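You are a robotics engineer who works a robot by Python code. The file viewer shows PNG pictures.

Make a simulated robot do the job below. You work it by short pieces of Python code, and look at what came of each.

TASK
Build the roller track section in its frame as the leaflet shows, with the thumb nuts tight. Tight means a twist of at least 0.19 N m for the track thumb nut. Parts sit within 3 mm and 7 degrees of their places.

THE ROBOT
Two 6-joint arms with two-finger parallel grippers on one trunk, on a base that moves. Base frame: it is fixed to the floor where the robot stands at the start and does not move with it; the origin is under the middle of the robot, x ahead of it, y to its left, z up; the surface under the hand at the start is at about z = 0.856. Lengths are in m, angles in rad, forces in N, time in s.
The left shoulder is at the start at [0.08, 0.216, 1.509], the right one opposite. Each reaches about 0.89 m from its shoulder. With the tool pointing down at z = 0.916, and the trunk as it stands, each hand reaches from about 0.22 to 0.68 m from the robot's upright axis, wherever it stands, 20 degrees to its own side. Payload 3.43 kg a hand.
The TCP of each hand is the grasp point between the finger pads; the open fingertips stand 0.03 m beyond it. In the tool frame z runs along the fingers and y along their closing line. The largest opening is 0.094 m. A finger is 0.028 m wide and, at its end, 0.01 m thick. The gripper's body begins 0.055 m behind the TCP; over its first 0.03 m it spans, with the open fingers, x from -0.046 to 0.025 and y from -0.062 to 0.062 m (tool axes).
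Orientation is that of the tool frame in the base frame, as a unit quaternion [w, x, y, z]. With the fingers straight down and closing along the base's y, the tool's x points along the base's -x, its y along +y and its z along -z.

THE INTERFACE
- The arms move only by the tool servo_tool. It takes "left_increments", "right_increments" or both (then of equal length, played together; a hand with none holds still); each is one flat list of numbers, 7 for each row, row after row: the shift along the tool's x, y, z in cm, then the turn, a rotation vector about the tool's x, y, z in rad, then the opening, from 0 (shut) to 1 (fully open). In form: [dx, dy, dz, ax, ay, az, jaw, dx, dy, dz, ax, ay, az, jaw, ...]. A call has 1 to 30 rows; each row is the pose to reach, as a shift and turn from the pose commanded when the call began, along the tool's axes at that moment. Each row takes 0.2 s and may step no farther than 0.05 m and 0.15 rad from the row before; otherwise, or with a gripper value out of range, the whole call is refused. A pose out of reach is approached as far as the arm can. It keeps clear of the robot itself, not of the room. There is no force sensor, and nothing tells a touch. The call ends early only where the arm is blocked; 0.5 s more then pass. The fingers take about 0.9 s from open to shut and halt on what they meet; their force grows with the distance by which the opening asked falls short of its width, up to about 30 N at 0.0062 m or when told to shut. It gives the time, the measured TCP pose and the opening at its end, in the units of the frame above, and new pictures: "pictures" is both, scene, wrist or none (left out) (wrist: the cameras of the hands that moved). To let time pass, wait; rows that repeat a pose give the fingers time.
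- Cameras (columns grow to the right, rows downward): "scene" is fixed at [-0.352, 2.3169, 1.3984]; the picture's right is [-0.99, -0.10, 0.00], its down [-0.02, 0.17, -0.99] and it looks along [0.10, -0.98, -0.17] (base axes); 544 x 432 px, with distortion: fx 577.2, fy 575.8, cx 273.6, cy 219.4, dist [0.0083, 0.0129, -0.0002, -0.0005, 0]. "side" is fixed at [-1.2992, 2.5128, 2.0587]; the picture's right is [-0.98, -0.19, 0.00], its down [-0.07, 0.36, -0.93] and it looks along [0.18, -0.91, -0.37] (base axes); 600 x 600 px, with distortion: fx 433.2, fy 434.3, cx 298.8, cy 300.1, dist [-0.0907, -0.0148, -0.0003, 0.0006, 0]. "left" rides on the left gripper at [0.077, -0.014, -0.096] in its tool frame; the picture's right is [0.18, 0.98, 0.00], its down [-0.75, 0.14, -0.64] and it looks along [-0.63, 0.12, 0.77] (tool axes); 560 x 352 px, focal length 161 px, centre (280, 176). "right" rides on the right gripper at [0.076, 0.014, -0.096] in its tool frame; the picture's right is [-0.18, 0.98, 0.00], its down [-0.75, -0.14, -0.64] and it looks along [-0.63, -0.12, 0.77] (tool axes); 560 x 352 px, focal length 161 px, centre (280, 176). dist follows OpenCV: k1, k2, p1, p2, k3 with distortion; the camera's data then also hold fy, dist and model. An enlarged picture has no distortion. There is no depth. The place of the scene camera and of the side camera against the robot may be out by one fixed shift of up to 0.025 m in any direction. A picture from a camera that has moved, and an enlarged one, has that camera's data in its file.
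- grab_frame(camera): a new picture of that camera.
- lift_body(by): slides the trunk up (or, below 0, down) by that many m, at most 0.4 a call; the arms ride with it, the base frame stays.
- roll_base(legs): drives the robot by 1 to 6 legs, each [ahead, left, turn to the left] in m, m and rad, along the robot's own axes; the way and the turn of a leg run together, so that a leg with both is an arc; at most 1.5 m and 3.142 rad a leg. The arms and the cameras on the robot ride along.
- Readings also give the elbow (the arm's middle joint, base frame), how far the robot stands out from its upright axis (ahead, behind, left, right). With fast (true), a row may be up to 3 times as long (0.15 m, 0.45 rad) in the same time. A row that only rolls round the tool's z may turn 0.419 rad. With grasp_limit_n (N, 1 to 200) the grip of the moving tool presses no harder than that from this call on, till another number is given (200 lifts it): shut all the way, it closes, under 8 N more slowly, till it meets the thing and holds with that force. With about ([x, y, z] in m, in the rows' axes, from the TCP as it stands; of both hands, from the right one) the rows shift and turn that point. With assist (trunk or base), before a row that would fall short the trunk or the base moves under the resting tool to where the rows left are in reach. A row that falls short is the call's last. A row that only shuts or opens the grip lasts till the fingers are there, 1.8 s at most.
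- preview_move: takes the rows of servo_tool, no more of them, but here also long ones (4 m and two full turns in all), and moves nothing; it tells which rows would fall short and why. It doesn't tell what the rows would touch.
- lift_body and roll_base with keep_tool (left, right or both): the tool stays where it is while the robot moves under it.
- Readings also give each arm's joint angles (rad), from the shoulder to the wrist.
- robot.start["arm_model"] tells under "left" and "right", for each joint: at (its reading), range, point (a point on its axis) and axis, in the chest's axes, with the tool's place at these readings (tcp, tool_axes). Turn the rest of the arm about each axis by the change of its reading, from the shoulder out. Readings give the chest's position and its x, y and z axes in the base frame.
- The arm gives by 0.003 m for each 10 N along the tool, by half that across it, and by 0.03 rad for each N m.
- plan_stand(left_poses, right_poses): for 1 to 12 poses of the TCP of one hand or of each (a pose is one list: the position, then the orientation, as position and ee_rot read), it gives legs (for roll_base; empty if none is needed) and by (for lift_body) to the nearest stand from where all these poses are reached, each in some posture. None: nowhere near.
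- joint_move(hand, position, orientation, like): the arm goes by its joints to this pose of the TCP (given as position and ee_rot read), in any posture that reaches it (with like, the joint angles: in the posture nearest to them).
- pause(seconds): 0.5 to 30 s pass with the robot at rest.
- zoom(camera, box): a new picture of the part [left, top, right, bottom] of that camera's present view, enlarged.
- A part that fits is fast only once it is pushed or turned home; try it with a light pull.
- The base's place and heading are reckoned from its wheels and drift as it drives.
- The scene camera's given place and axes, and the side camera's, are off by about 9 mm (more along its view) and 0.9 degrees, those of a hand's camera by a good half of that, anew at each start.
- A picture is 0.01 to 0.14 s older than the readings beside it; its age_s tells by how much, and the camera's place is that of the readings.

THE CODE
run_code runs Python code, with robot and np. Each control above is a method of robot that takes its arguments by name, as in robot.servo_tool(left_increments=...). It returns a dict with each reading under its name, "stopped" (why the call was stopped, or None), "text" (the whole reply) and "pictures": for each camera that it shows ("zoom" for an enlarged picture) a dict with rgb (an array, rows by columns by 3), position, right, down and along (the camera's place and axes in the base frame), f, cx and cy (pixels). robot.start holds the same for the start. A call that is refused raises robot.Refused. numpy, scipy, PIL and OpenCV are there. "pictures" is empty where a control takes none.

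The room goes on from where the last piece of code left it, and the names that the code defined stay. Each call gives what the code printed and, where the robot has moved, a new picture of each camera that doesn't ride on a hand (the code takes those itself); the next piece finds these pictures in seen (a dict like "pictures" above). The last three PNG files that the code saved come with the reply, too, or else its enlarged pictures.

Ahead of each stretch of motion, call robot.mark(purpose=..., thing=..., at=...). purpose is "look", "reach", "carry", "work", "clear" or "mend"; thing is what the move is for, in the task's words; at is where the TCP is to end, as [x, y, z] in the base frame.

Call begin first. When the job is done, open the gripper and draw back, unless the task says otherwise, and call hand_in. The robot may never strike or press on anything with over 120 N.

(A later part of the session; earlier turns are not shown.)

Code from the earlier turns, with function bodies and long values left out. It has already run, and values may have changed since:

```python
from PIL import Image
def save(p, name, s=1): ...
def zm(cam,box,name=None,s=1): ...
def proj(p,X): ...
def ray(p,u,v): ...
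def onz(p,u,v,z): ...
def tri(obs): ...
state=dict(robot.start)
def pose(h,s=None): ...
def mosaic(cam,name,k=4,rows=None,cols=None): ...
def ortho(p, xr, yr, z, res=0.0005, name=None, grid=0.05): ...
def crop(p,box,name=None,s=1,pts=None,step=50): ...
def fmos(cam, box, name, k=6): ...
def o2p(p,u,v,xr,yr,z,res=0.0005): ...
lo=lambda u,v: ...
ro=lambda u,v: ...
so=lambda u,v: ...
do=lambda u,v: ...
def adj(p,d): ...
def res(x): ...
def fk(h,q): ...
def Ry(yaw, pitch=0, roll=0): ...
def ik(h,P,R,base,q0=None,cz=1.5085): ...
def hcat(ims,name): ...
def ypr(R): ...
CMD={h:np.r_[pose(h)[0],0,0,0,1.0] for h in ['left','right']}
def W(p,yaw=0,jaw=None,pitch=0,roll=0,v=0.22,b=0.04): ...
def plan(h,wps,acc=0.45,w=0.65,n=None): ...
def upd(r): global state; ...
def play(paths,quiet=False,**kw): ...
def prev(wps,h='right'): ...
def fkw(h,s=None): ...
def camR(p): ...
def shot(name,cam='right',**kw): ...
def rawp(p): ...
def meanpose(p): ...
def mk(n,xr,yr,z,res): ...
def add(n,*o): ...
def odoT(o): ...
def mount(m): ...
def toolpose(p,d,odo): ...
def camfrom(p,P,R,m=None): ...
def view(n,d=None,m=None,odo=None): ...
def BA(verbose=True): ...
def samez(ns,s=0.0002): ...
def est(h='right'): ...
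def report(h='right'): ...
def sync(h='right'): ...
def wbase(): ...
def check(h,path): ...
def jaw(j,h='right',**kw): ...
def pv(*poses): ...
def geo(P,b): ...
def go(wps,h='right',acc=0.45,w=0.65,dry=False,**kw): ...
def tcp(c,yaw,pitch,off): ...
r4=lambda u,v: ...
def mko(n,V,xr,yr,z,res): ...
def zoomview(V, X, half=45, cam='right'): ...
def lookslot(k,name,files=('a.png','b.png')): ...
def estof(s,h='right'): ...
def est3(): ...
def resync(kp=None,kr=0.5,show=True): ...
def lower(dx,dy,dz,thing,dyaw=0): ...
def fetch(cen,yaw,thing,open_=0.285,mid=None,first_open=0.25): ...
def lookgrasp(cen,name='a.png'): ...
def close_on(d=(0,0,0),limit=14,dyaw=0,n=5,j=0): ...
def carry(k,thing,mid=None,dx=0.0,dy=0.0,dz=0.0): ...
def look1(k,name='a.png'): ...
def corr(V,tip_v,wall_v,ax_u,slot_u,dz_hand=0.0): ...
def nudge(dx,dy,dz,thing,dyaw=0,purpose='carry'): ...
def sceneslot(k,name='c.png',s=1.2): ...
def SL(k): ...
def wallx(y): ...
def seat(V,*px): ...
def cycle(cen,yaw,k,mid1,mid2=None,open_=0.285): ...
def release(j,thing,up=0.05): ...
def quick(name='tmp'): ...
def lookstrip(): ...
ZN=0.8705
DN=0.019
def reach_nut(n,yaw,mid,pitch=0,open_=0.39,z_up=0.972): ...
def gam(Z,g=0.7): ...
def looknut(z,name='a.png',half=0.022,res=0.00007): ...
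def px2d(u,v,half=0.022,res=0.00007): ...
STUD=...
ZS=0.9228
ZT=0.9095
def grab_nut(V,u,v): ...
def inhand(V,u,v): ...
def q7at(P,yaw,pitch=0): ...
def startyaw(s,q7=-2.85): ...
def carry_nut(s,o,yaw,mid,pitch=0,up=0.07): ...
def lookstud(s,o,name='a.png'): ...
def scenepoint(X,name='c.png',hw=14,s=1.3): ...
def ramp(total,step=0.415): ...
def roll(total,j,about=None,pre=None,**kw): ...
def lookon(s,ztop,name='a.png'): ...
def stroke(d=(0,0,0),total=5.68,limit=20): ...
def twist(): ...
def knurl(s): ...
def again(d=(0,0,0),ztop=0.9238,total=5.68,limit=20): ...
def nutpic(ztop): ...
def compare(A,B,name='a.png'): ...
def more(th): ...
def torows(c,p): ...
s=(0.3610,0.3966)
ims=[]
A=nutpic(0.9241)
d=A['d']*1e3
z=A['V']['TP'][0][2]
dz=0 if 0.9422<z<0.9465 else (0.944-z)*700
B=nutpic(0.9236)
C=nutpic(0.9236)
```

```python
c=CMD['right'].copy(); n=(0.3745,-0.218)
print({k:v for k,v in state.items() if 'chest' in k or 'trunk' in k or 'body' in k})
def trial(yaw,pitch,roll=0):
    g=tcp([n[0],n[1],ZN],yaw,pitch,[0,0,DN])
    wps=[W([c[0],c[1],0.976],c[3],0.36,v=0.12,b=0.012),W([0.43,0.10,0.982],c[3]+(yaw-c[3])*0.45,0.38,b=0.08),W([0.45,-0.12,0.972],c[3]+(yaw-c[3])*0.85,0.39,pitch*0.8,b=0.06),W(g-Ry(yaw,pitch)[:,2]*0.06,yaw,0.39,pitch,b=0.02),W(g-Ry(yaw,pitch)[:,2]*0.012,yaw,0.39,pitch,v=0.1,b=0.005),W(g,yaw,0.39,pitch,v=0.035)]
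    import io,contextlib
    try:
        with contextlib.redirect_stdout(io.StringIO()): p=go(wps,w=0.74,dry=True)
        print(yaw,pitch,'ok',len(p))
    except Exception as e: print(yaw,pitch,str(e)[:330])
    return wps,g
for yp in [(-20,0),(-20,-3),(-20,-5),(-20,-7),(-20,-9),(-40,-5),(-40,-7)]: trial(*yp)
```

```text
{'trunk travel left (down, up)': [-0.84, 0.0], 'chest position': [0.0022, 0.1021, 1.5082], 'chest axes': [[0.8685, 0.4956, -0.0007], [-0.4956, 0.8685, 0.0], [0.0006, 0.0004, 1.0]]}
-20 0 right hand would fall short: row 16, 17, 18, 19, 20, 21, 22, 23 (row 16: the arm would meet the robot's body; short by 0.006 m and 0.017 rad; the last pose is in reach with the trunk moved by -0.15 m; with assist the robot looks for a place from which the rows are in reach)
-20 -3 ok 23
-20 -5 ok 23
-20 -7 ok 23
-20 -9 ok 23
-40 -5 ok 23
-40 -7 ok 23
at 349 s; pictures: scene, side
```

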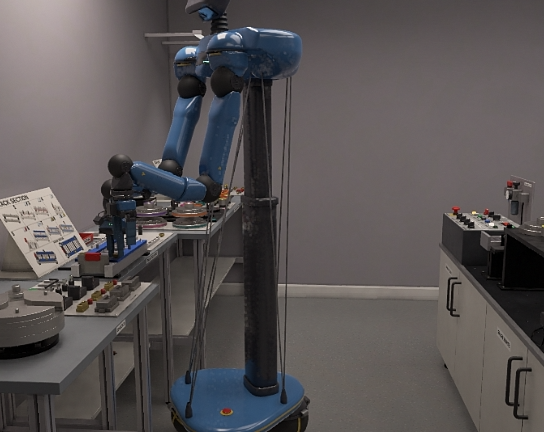

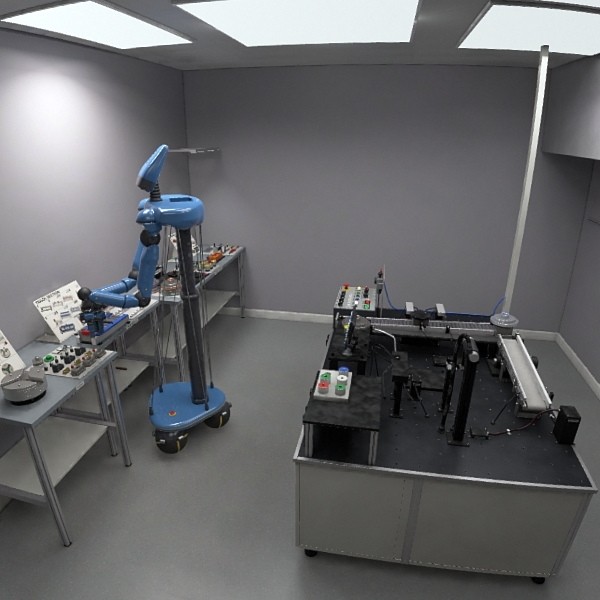

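```python
c=release(0.36,'thumb nut')
wps,g=trial(-20,-5)
robot.mark(purpose='reach',thing='thumb nut',at=g.tolist()); go(wps,w=0.74)
V=looknut(ZN); print(nutpic(ZN)['d'])
```

```text
t 349.3 cmd [0.3583, 0.3959, 0.9458, -94.2036, -0.0, 0.0, 0.36] | err mm [ 0.3 -0.4 -0.4] deg [ 0.01  0.15 -0.15] gap 0.0331 q7 2.824
resync [0.6 0.  0.1] [ 0.03  0.1  -0.12]
-20 -5 ok 23
t 354.2 cmd [0.3761, -0.2186, 0.8894, -20.0, -5.0, 0.0, 0.39] | err mm [ 2.4 -1.4  0.5] deg [-0.11 -0.18  0.06] gap 0.0362 q7 -0.323
cam [ 0.3237 -0.1784  0.9926] tcp [ 0.3783 -0.2192  0.8902] [-20.12  -5.19   0.09]
centre of picture [ 0.3767 -0.2186  0.8713]
cam [ 0.3237 -0.1784  0.9926] tcp [ 0.3783 -0.2192  0.8902] [-20.12  -5.19   0.09]
nut off axis mm [-1.69 -0.3 ] camera azimuth 142
[-0.001695 -0.000295  0.      ]
at 354 s; pictures: scene, side, a.png
```

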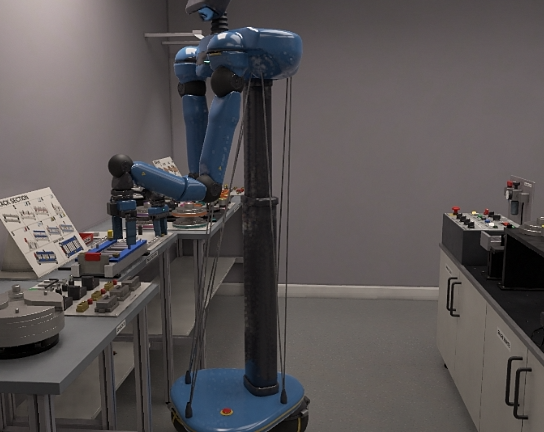

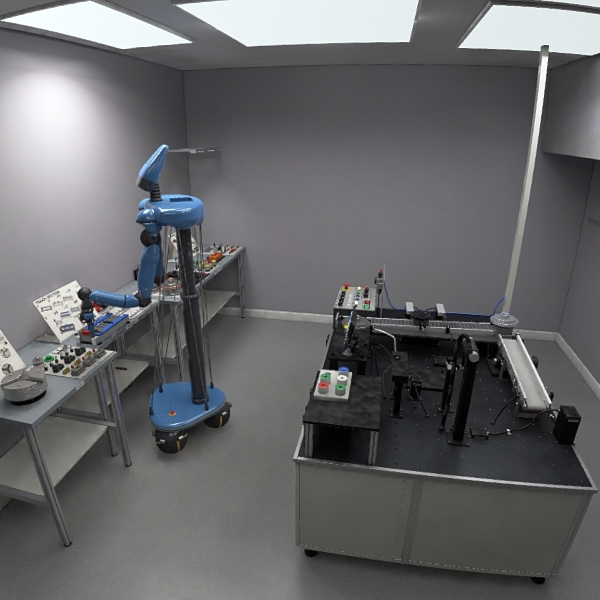

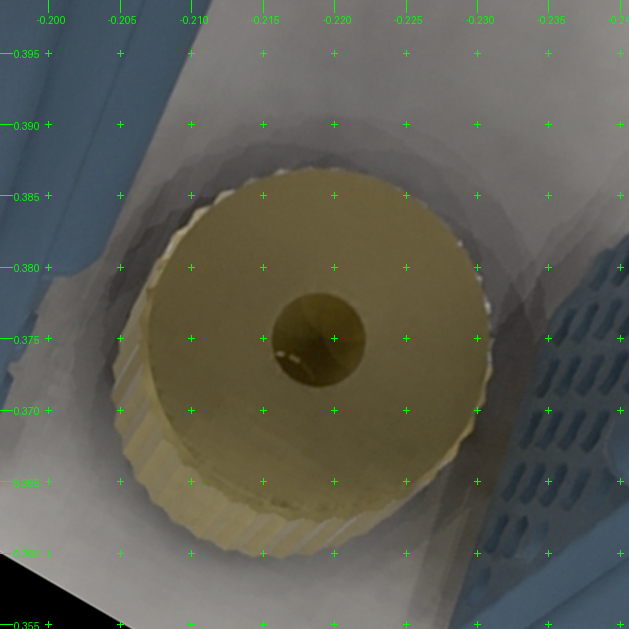

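```python
robot.mark(purpose='reach',thing='thumb nut',at=CMD['right'][:3].tolist())
jaw(0,grasp_limit_n=20); resync(kp=0.7,kr=0.5)
A=nutpic(ZN); d=A['d']; Image.fromarray(A['im']).save('a.png')
P,R=A['V']['TP']; C=P+R@[0,0,P[2]-ZN]; o=R.T@(np.array([C[0]+d[0],C[1]+d[1],ZN])-P); print('o',np.round(o*1e3,2), ypr(R))
s=STUD['NR']; y=50; pit=-5.1
c=CMD['right'].copy(); h=tcp([s[0],s[1],ZS+0.0145+0.006],y,pit,o)
wps=[W(c[:3]+[0,0,0.055],c[3],0,pit,v=0.15,b=0.025),W([0.435,-0.12,0.965],-2,0,pit,b=0.06),W([0.42,0.0,0.978],22,0,pit,b=0.06),W(h+[0,0,0.016],y,0,pit,b=0.012),W(h,y,0,pit,v=0.03)]
p=go(wps,w=0.74,dry=True)
```

```text
t 355.6 cmd [0.3761, -0.2186, 0.8894, -20.0, -5.0, 0.0, 0.0] | err mm [ 2.9 -1.7  0.6] deg [-0.16 -0.09  0.03] gap 0.0235 q7 -0.321
resync [ 2.7 -0.9  0.8] [-0.16 -0.13  0.05]
cam [ 0.3241 -0.1785  0.9925] tcp [ 0.3787 -0.2195  0.8902] [-20.16  -5.13   0.05]
nut off axis mm [-1.76  0.55] camera azimuth 142
o [ 1.83 -0.1  19.98] [-20.15979854  -5.12524317   0.04918996]
ok 16
at 356 s; pictures: scene, side, a.png
```

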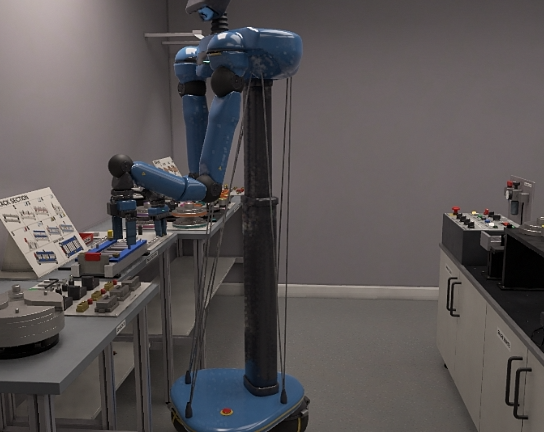

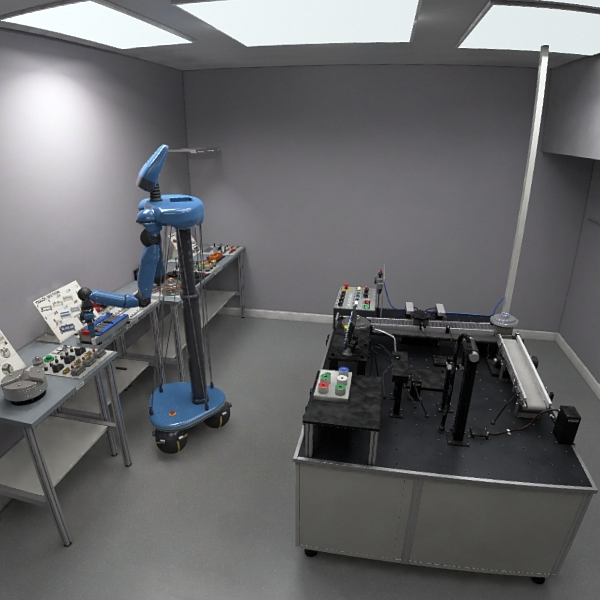

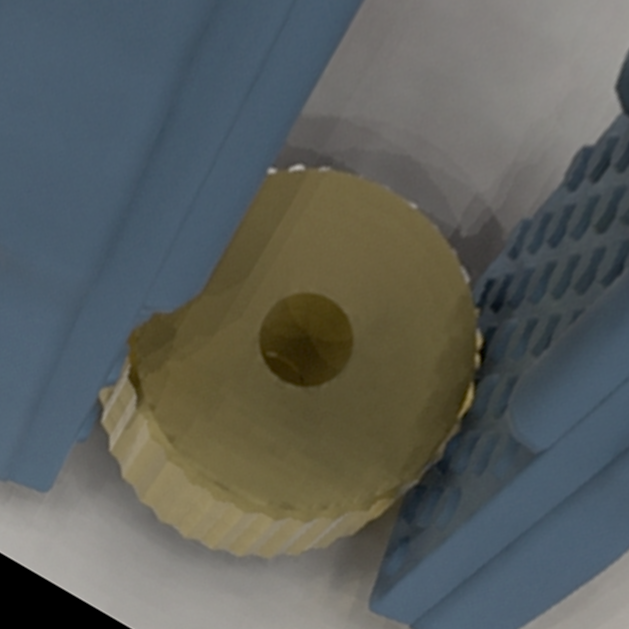

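```python
h=tcp([s[0],s[1],ZS+0.0145+0.009],y,pit,o)
wps[-2:]=[W(h+[0,0,0.013],y,0,pit,b=0.01),W(h,y,0,pit,v=0.03)]
robot.mark(purpose='carry',thing='thumb nut',at=h.tolist()); go(wps,w=0.74)
V=lookstud(s,o)
shot('nr1'); V2=view('nr1'); a=ortho(gam(V2),[0.338,0.383],[0.088,0.133],ZT,res=0.00007,grid=0.005,name='b.png')
```

```text
t 359.1 cmd [0.361, 0.1271, 0.966, 50.0, -5.1, 0.0, 0.0] | err mm [ 1.7 -1.3 -2.6] deg [ 0.3  -0.03 -0.14] gap 0.0235 q7 -0.115
cam [0.3055 0.0883 1.066 ] tcp [0.3626 0.1259 0.9639] [50.31 -5.09 -0.13]
nut top [0.3604 0.1231 0.9441]
at 359 s; pictures: scene, side, a.png, b.png
```

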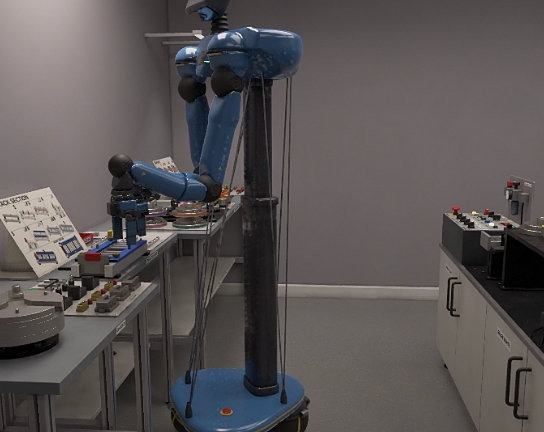

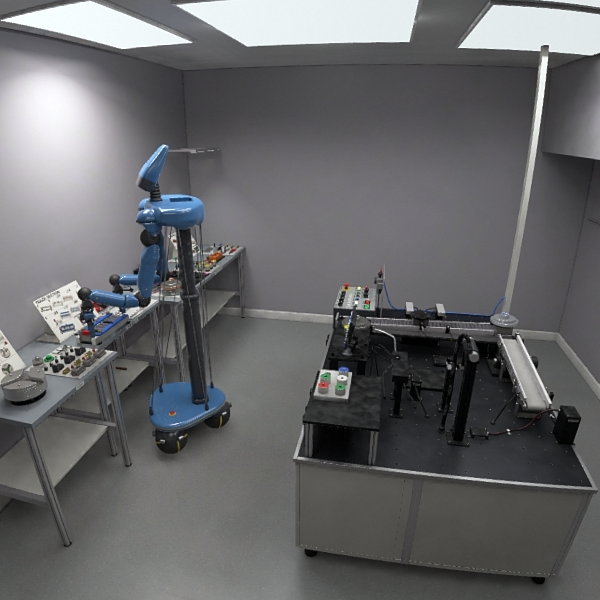

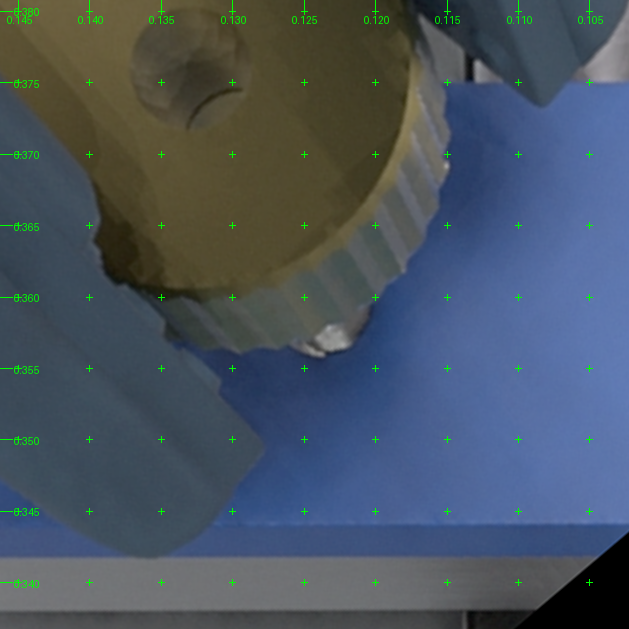

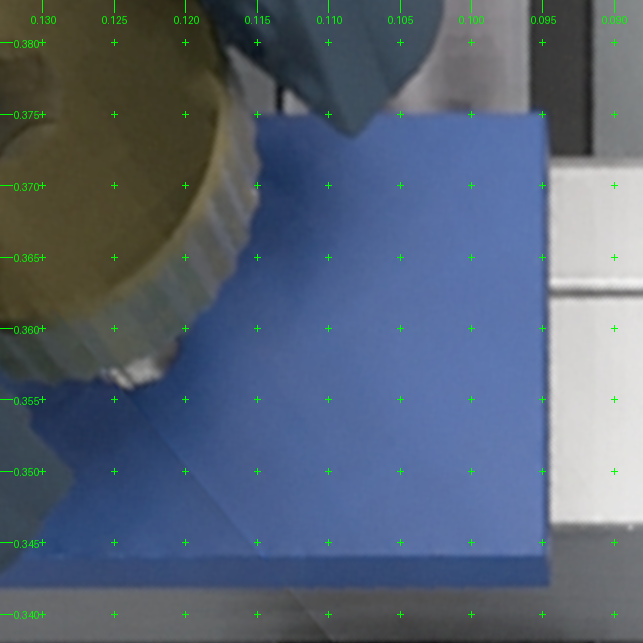

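```python
s=(0.3595,0.1236); STUD['NR']=s
nudge(-0.9,0.5,-4.2,'thumb nut')
shot('nr2'); V2=view('nr2'); print('nut top',V2['TP'][0]+V2['TP'][1]@o); a=ortho(gam(V2),[0.338,0.383],[0.088,0.133],ZT,res=0.00007,grid=0.005,name='b.png')
```

```text
t 359.7 cmd [0.3601, 0.1276, 0.9618, 50.0, -5.1, 0.0, 0.0] | err mm [ 0.9 -1.6 -1.9] deg [ 0.23 -0.03 -0.11] gap 0.0235 q7 -0.11
nut top [0.35878083 0.12309087 0.94078994]
at 360 s; pictures: scene, side, b.png
```

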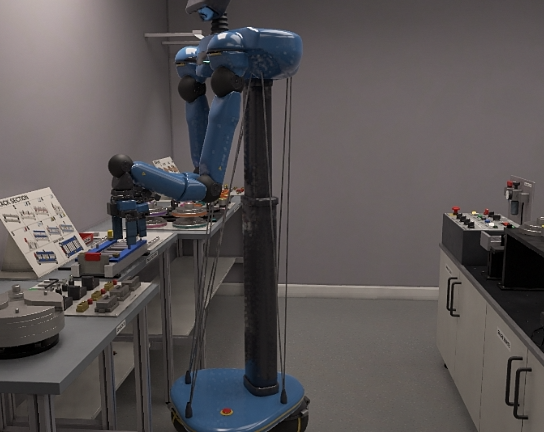

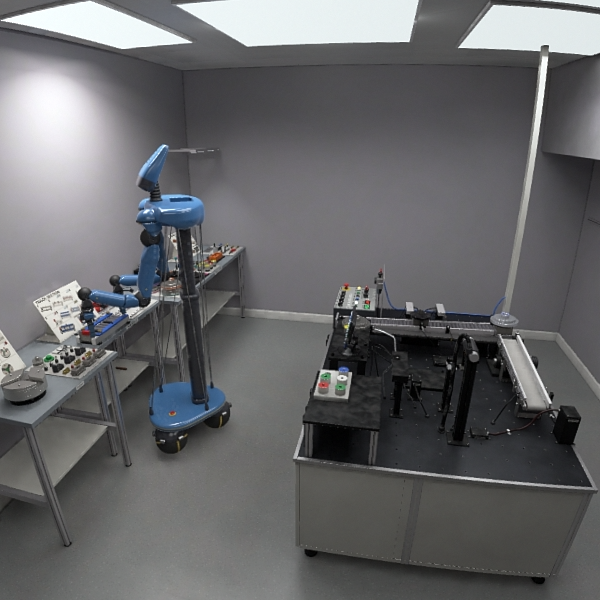

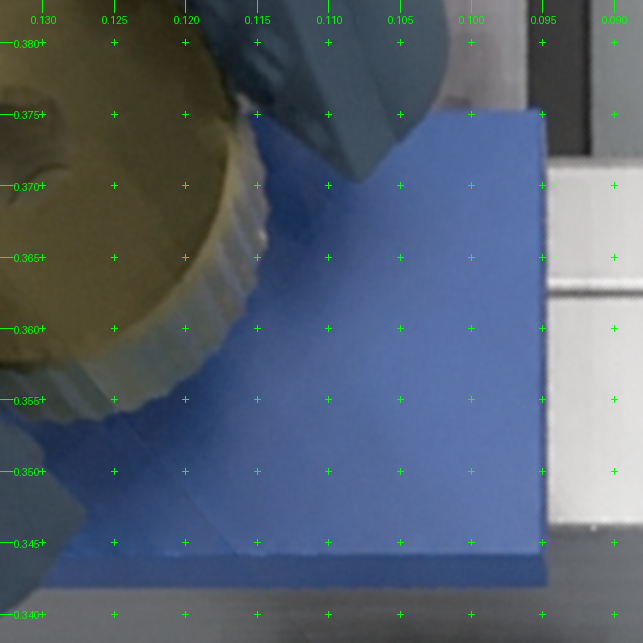

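```python
c=CMD['right'].copy(); e=c[:3]+[0.0005,0.0006,-0.008]
robot.mark(purpose='carry',thing='thumb nut',at=(e+[0,0,-0.006]).tolist())
go([W(c[:3]+[0.0005,0.0006,-0.002],c[3],0,c[4],v=0.012,b=0.001),W(e,c[3],0,c[4],v=0.015)])
P,R=est3(); N=P+R@o; print('nut top',N)
if N[2]<0.9355:
    nudge(0,0,-(N[2]-0.9275)*1e3-0.8,'thumb nut'); P,R=est3(); N=P+R@o; print('nut top',N)
shot('nr3'); V2=view('nr3'); a=ortho(gam(V2),[0.338,0.383],[0.088,0.143],ZT,res=0.00008,grid=0.005,name='b.png')
```

```text
t 360.8 cmd [0.3606, 0.1282, 0.9538, 50.0, -5.1, 0.0, 0.0] | err mm [-0.7  0.6  2.2] deg [ 0.23 -0.03 -0.3 ] gap 0.0236 q7 -0.101
nut top [0.35778406 0.12637976 0.93661364]
at 361 s; pictures: scene, side, b.png
```

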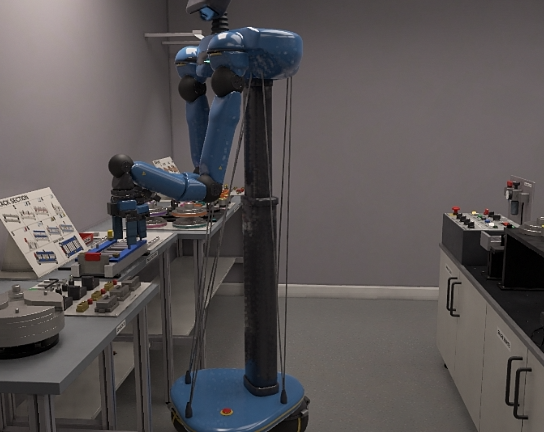

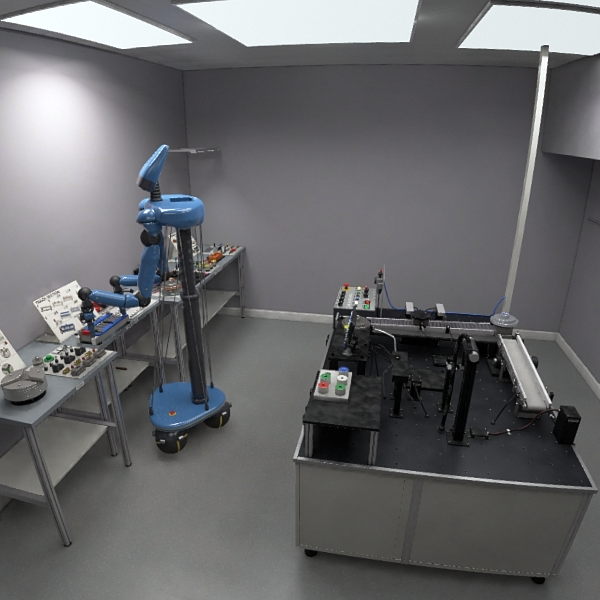

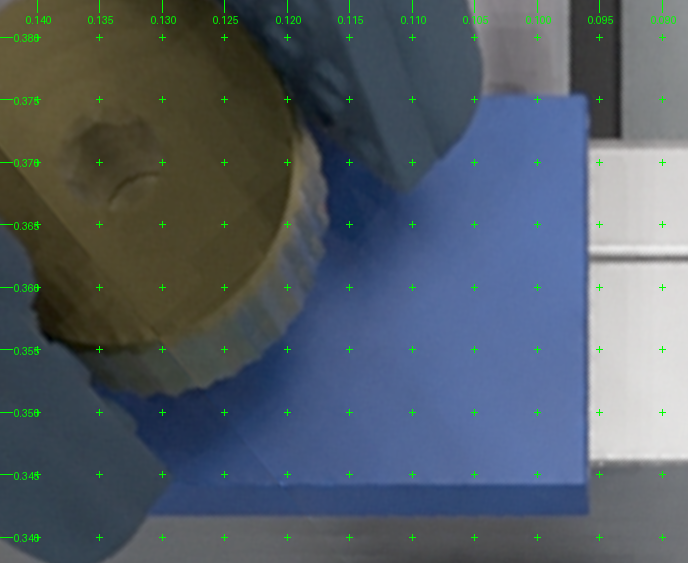

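```python
nudge(1.9,-1.4,0.0,'thumb nut',purpose='mend')
shot('nr4'); V2=view('nr4'); print('nut top',V2['TP'][0]+V2['TP'][1]@o); a=ortho(gam(V2),[0.338,0.383],[0.088,0.143],ZT,res=0.00008,grid=0.005,name='b.png')
```

```text
t 361.3 cmd [0.3625, 0.1268, 0.9538, 50.0, -5.1, 0.0, 0.0] | err mm [-3.1  2.2  1.9] deg [ 0.29 -0.03 -0.06] gap 0.0235 q7 -0.105
nut top [0.35738119 0.12601242 0.93629444]
at 361 s; pictures: scene, side, b.png
```

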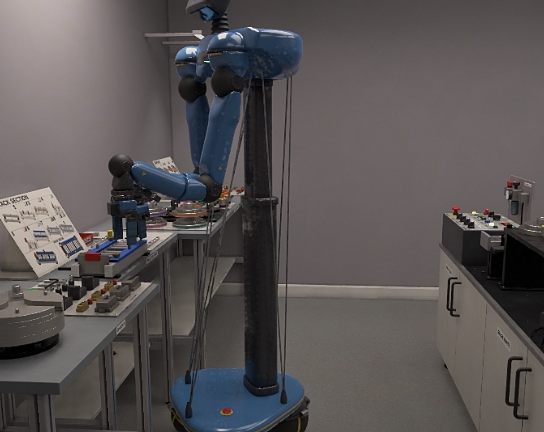

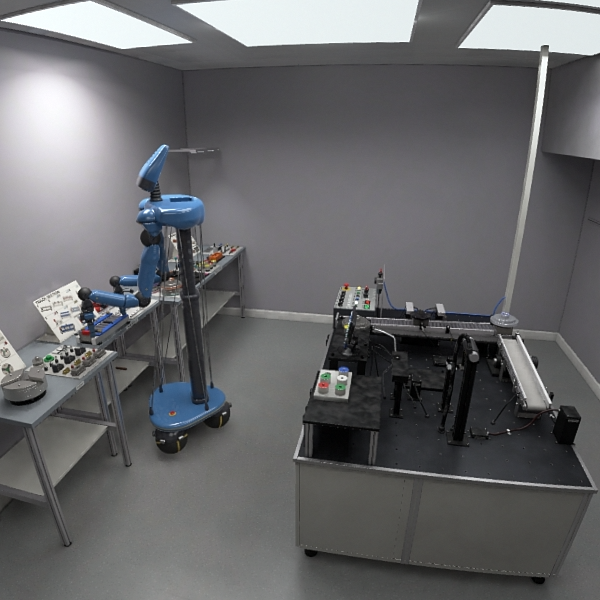

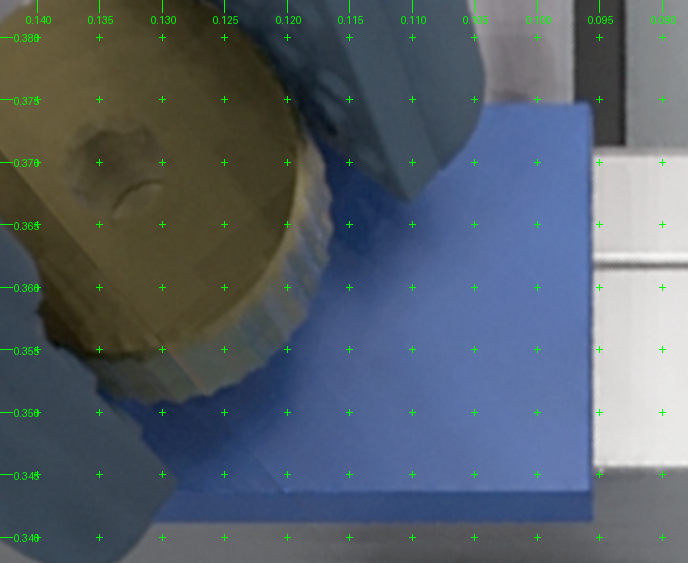

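```python
nudge(0.3,-0.2,1.6,'thumb nut',purpose='mend')
shot('nr4'); V2=view('nr4'); print('nut top',V2['TP'][0]+V2['TP'][1]@o); a=ortho(gam(V2),[0.338,0.383],[0.088,0.143],ZT,res=0.00008,grid=0.005,name='b.png')
```

```text
t 362.0 cmd [0.3628, 0.1266, 0.9554, 50.0, -5.1, 0.0, 0.0] | err mm [-1.5  0.5 -1.8] deg [ 0.31 -0.11 -0.12] gap 0.0235 q7 -0.108
nut top [0.35899231 0.12414395 0.93430104]
at 362 s; pictures: scene, side, b.png
```

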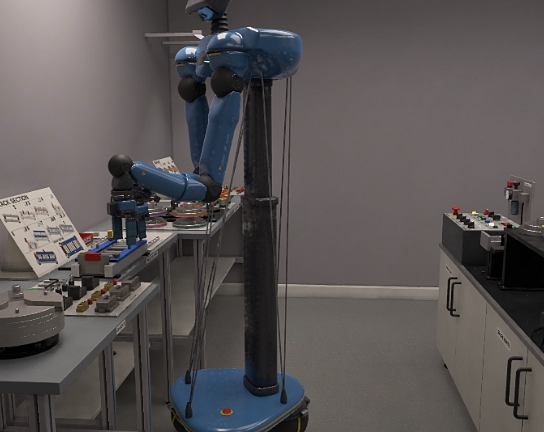

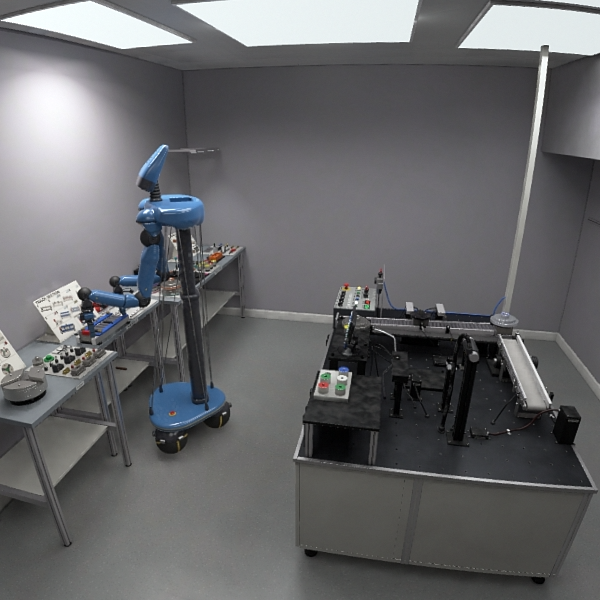

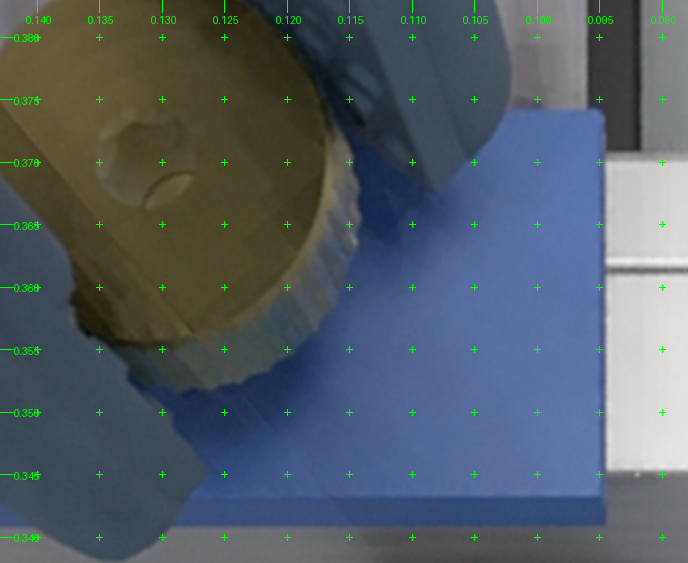

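```python
nudge(-0.3,0,-7.6,'thumb nut')
P,R=est3(); N=P+R@o; print('nut top',N)
assert N[2]<0.931
c=CMD['right'].copy(); y=startyaw(s); 
e=c[:3]+np.array([N[0]-P[0],N[1]-P[1],0]); e[2]=0.9478
path=[np.r_[c[:6],0.36],np.r_[e,c[3],0,0,0.36]]+[np.r_[e,c[3]+np.degrees(t),0,0,0.34] for t in ramp(np.radians(y-c[3]))]
print(robot.preview_move(right_increments=torows(c,path))['text'])
robot.mark(purpose='work',thing='thumb nut',at=e.tolist())
play({'right':np.array(path)})
A=nutpic(0.9277); Image.fromarray(A['im']).save('a.png'); p=scenepoint([s[0],s[1],0.925],'c.png')
```

```text
t 363.1 cmd [0.3625, 0.1266, 0.9478, 50.0, -5.1, 0.0, 0.0] | err mm [-1.2 -0.1 -0.8] deg [ 0.19  0.07 -0.13] gap 0.0239 q7 -0.108
nut top [0.35934577 0.12347554 0.9273585 ]
every row is in reach
t 365.9 cmd [0.3604, 0.1238, 0.9478, 206.2526, 0.0, 0.0, 0.34] | err mm [-1.   1.4 -3.1] deg [ 0.27  0.05 -0.01] gap 0.0318 q7 -2.845
cam [0.4347 0.1405 1.0406] tcp [0.3593 0.1249 0.9447] [-1.5347e+02  1.0000e-01  1.0000e-02]
nut off axis mm [ 0.2  -0.64] camera azimuth 12
at 366 s; pictures: scene, side, a.png, c.png
```

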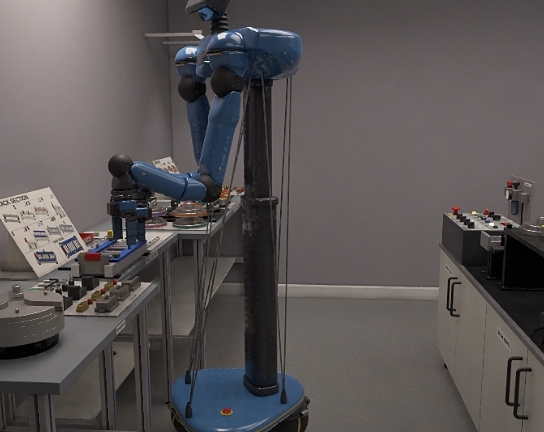

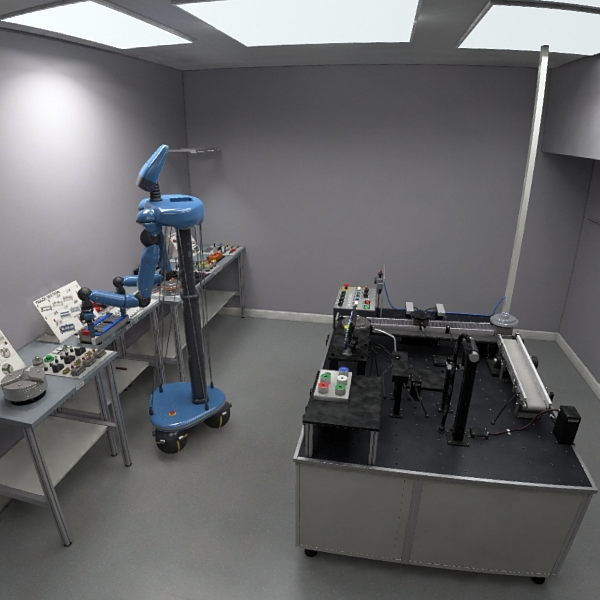

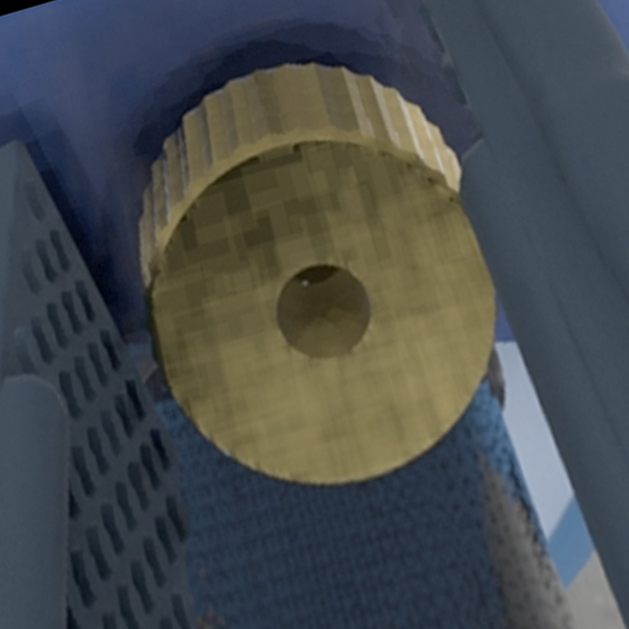

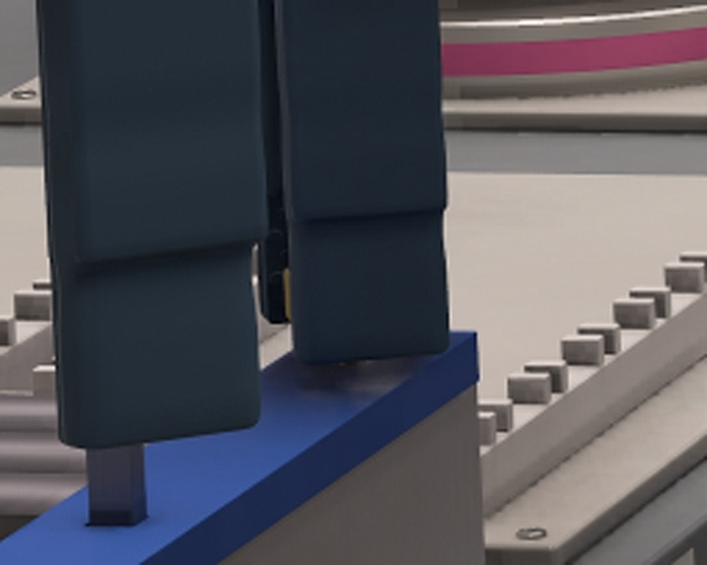

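```python
c=CMD['right'].copy(); e=c[:3]+[0,0,-0.0022]
path=[np.r_[c[:6],0]]+[np.r_[e,c[3]-np.degrees(t),0,0,0] for t in ramp(5.71)]
t=robot.preview_move(right_increments=torows(c,path))['text']; print(t); assert 'every row' in t
robot.mark(purpose='work',thing='thumb nut',at=e.tolist())
play({'right':np.array(path)},grasp_limit_n=20); print('twist',twist())
c=CMD['right'].copy(); e=c[:3]+[0,0,0.0012]
path=[np.r_[c[:6],0.335]]+[np.r_[e,c[3]+np.degrees(t),0,0,0.335] for t in ramp(5.71)]
play({'right':np.array(path)})
A=nutpic(0.9268); Image.fromarray(A['im']).save('a.png')
```

```text
every row is in reach
Traceback (most recent call last):
  File "code121", line 5, in <module>
    play({'right':np.array(path)},grasp_limit_n=20); print('twist',twist())
    ~~~~^^^^^^^^^^^^^^^^^^^^^^^^^^^^^^^^^^^^^^^^^^^
  File "code12", line 52, in play
    r=robot.servo_tool(**args,**kw)
Refused: row 2 steps farther than a row can; nothing moved
at 366 s; pictures: scene, side
```

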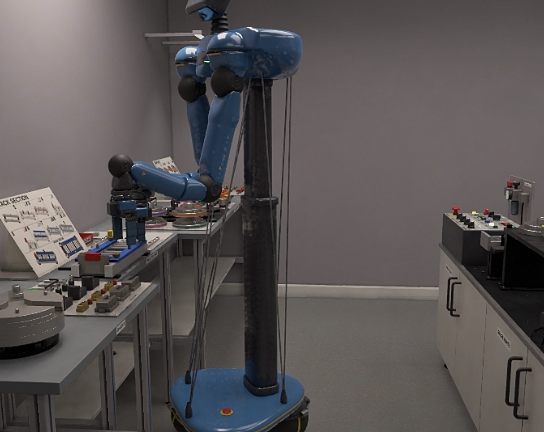

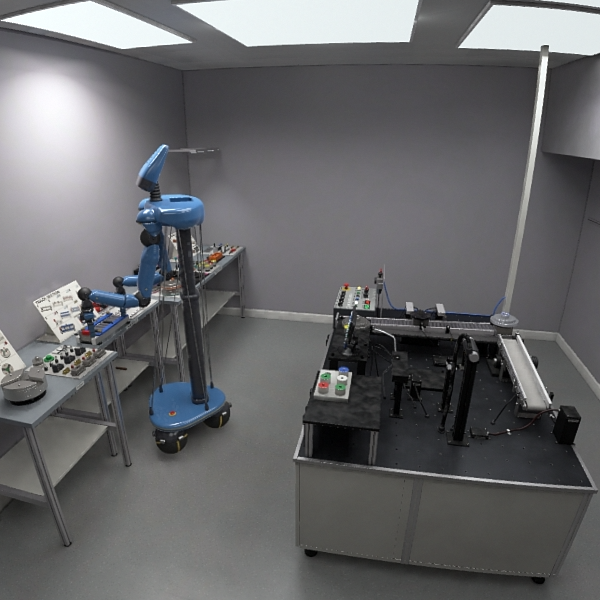

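```python
def ramp2(total): return np.r_[0.13,0.13+ramp(total-0.13+0.2)[1:]-ramp(total-0.13+0.2)[0]*1.0] 
def ramp2(total):
    rest=total-0.14; n=int(np.ceil(rest/0.415+0.5)); w=np.ones(n); w[-1]=0.5
    return np.r_[0.14,0.14+np.cumsum(w)/w.sum()*rest]
c=CMD['right'].copy(); e=c[:3]+[0,0,-0.0022]
path=[np.r_[c[:6],0]]+[np.r_[e,c[3]-np.degrees(t),0,0,0] for t in ramp2(5.71)]
robot.mark(purpose='work',thing='thumb nut',at=e.tolist())
play({'right':np.array(path)},grasp_limit_n=20); print('twist',twist())
c=CMD['right'].copy(); e=c[:3]+[0,0,0.0012]
path=[np.r_[c[:6],0.335]]+[np.r_[e,c[3]+np.degrees(t),0,0,0.335] for t in ramp2(5.71)]
play({'right':np.array(path)})
A=nutpic(0.9268); Image.fromarray(A['im']).save('a.png')
```

```text
t 370.2 cmd [0.3604, 0.1238, 0.9456, -120.9063, 0.0, 0.0, 0.0] | err mm [-1.2  0.9 -2.1] deg [0.01 0.07 0.09] gap 0.0236 q7 2.869
twist -0.016618679276518833
t 374.2 cmd [0.3604, 0.1238, 0.9468, 206.2526, 0.0, 0.0, 0.335] | err mm [-1.4  0.9 -2.8] deg [0.25 0.07 0.33] gap 0.0316 q7 -2.843
cam [0.4347 0.1403 1.0402] tcp [0.3595 0.1242 0.9442] [-1.5349e+02  1.2000e-01  3.4000e-01]
nut off axis mm [-0.3  -0.08] camera azimuth 12
at 374 s; pictures: scene, side, a.png
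```

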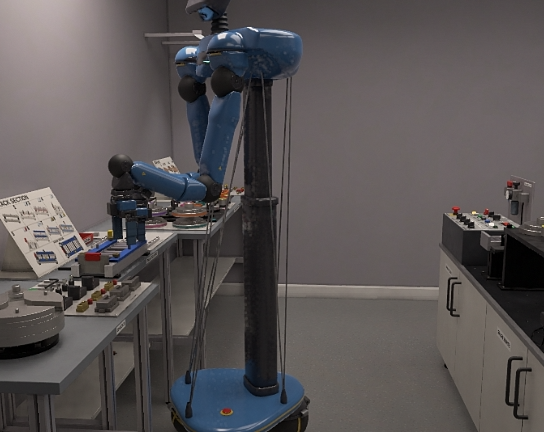

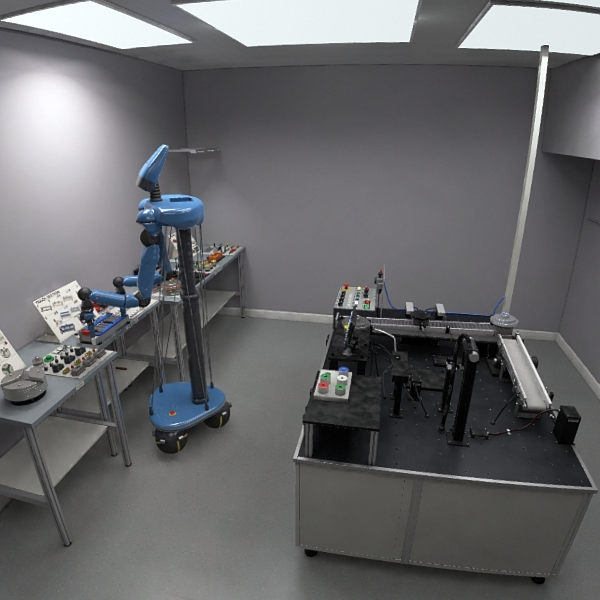

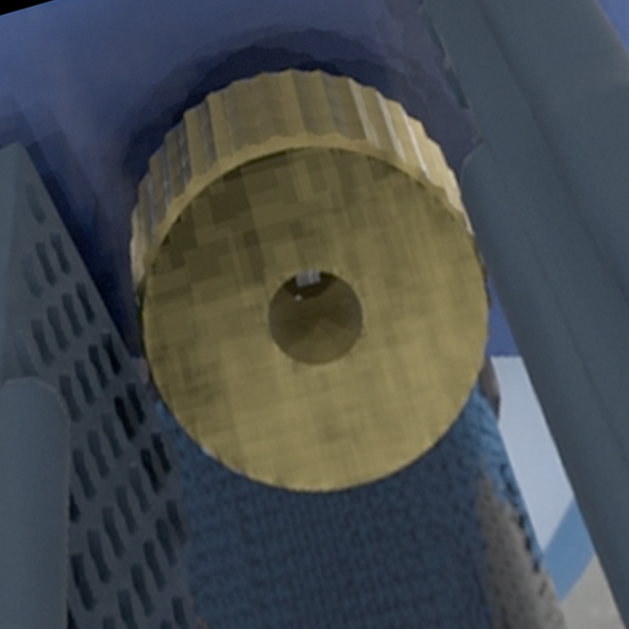

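```python
ims=[]
for zt in (0.9261,0.9252,0.9243):
    d=A['d']*1e3; z=A['V']['TP'][0][2]
    dz=0 if 0.9422<z<0.9465 else (0.944-z)*700
    assert np.hypot(d[0],d[1])<3
    stroke((d[0]*0.7,d[1]*0.7,dz) if (np.hypot(d[0],d[1])>1.2 or dz) else (0,0,0),5.71,20); print('twist',twist())
    robot.mark(purpose='work',thing='thumb nut',at=CMD['right'][:3].tolist())
    roll(-5.71,0.335,pre=0.335)
    A=nutpic(zt); ims.append(Image.fromarray(A['im'][100:520,100:520]))
hcat(ims,'a.png')
```

```text
t 378.5 cmd [0.3604, 0.1238, 0.9468, -120.9063, -0.0, 0.0, 0.0] | err mm [-0.9  0.9 -3.9] deg [-0.16  0.1  -0.14] gap 0.0235 q7 2.873
   q7 moved 5.716 of 5.710
twist -0.18080243602366863
t 382.5 cmd [0.3604, 0.1238, 0.9468, 206.2526, -0.0, 0.0, 0.335] | err mm [-0.9  0.7 -1.5] deg [ 0.21  0.13 -0.02] gap 0.0316 q7 -2.845
   q7 moved -5.718 of -5.710
cam [0.4352 0.1397 1.0412] tcp [0.3597 0.1241 0.9454] [-1.5354e+02  1.5000e-01  2.0000e-02]
nut off axis mm [-0.08 -0.43] camera azimuth 12
t 386.7 cmd [0.3604, 0.1238, 0.9468, -120.9063, -0.0, 0.0, 0.0] | err mm [-1.   0.3 -2. ] deg [0.16 0.22 0.03] gap 0.0236 q7 2.866
   q7 moved 5.711 of 5.710
twist 0.13599017250351153
t 390.8 cmd [0.3604, 0.1238, 0.9468, 206.2526, -0.0, 0.0, 0.335] | err mm [-0.4  0.5 -2.2] deg [0.32 0.02 0.23] gap 0.0316 q7 -2.845
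   q7 moved -5.711 of -5.710
cam [0.4352 0.1404 1.0409] tcp [0.36   0.1243 0.9449] [-1.5344e+02  8.0000e-02  2.6000e-01]
nut off axis mm [-0.5 -0.5] camera azimuth 12
t 395.0 cmd [0.3604, 0.1238, 0.9468, -120.9063, -0.0, 0.0, 0.0] | err mm [-0.9  0.9 -2.3] deg [ 0.07  0.15 -0.07] gap 0.0235 q7 2.866
   q7 moved 5.711 of 5.710
twist 0.03283749893563481
t 399.1 cmd [0.3604, 0.1238, 0.9468, 206.2526, -0.0, 0.0, 0.335] | err mm [-0.5 -0.  -1.7] deg [0.24 0.13 0.01] gap 0.0317 q7 -2.848
   q7 moved -5.714 of -5.710
cam [0.4352 0.1394 1.0409] tcp [0.3597 0.1237 0.9451] [-1.5345e+02  1.5000e-01  4.0000e-02]
nut off axis mm [-0.43 -0.3 ] camera azimuth 12
at 399 s; pictures: scene, side, a.png
```

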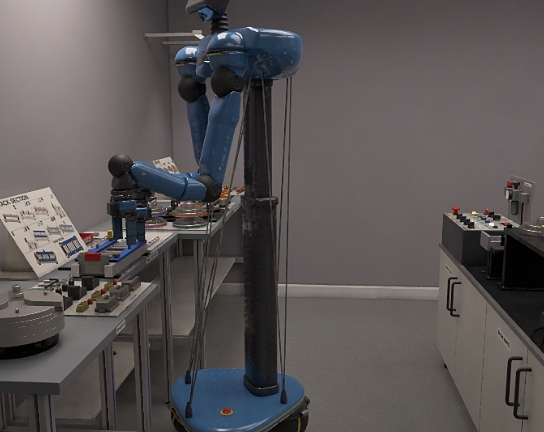

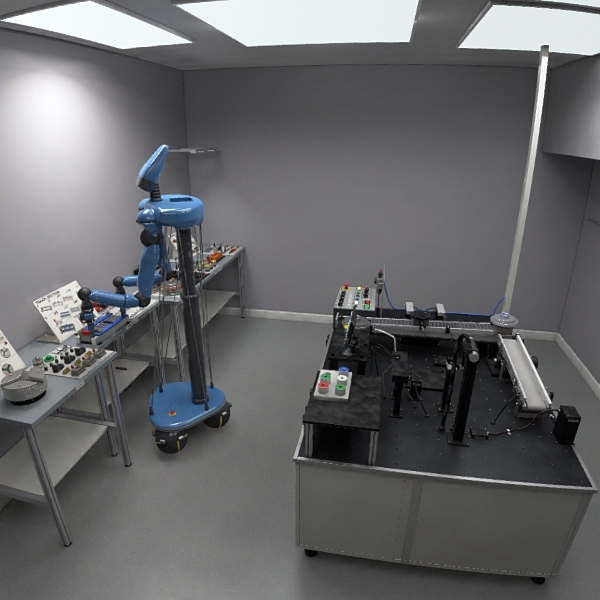

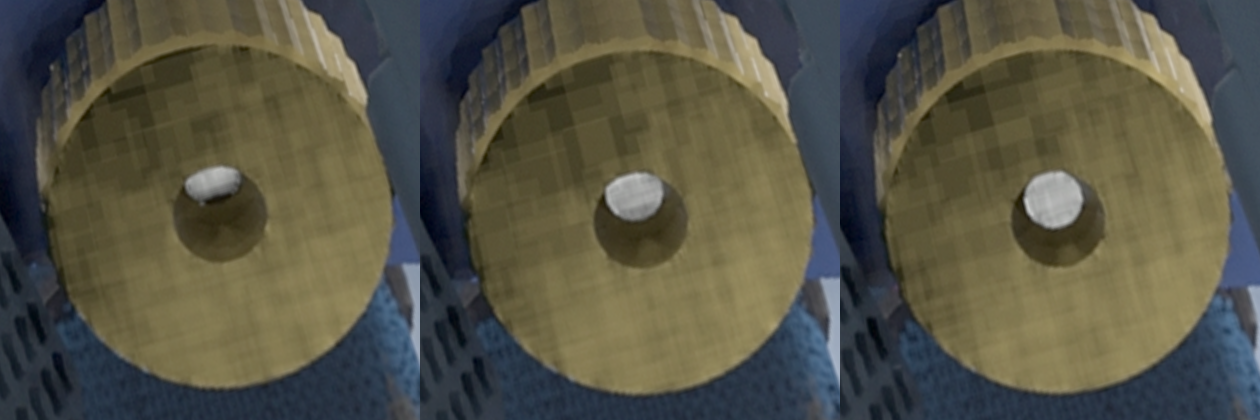

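```python
stroke((0,0,0),5.58,200); print('twist',twist())
B=nutpic(0.9236)
more(0.0925); print('twist',twist()); C=nutpic(0.9236); compare(B,C); Image.fromarray(C['im']).save('b.png')
```

```text
t 403.1 cmd [0.3604, 0.1238, 0.9468, -113.4578, -0.0, 0.0, 0.0] | err mm [-0.7 -0.6 -2.1] deg [ 0.13  0.17 -0.16] gap 0.0242 q7 2.733
   q7 moved 5.581 of 5.580
twist 0.13866591809056672
cam [0.4077 0.184  1.0401] tcp [0.3599 0.1234 0.9444] [-1.1331e+02  1.6000e-01 -1.1000e-01]
nut off axis mm [-0.08 -0.08] camera azimuth 52
t 403.7 cmd [0.3604, 0.1238, 0.9468, -118.7577, -0.0, 0.0, 0.0] | err mm [-0.4 -0.3 -1.8] deg [ 0.43  0.1  -0.05] gap 0.0235 q7 2.822
twist 0.38850023412368273
cam [0.4131 0.1795 1.0409] tcp [0.3603 0.1233 0.945 ] [-1.1838e+02  1.0000e-01 -3.0000e-02]
nut off axis mm [-0.64 -0.5 ] camera azimuth 47
at 404 s; pictures: scene, side, a.png, b.png
```

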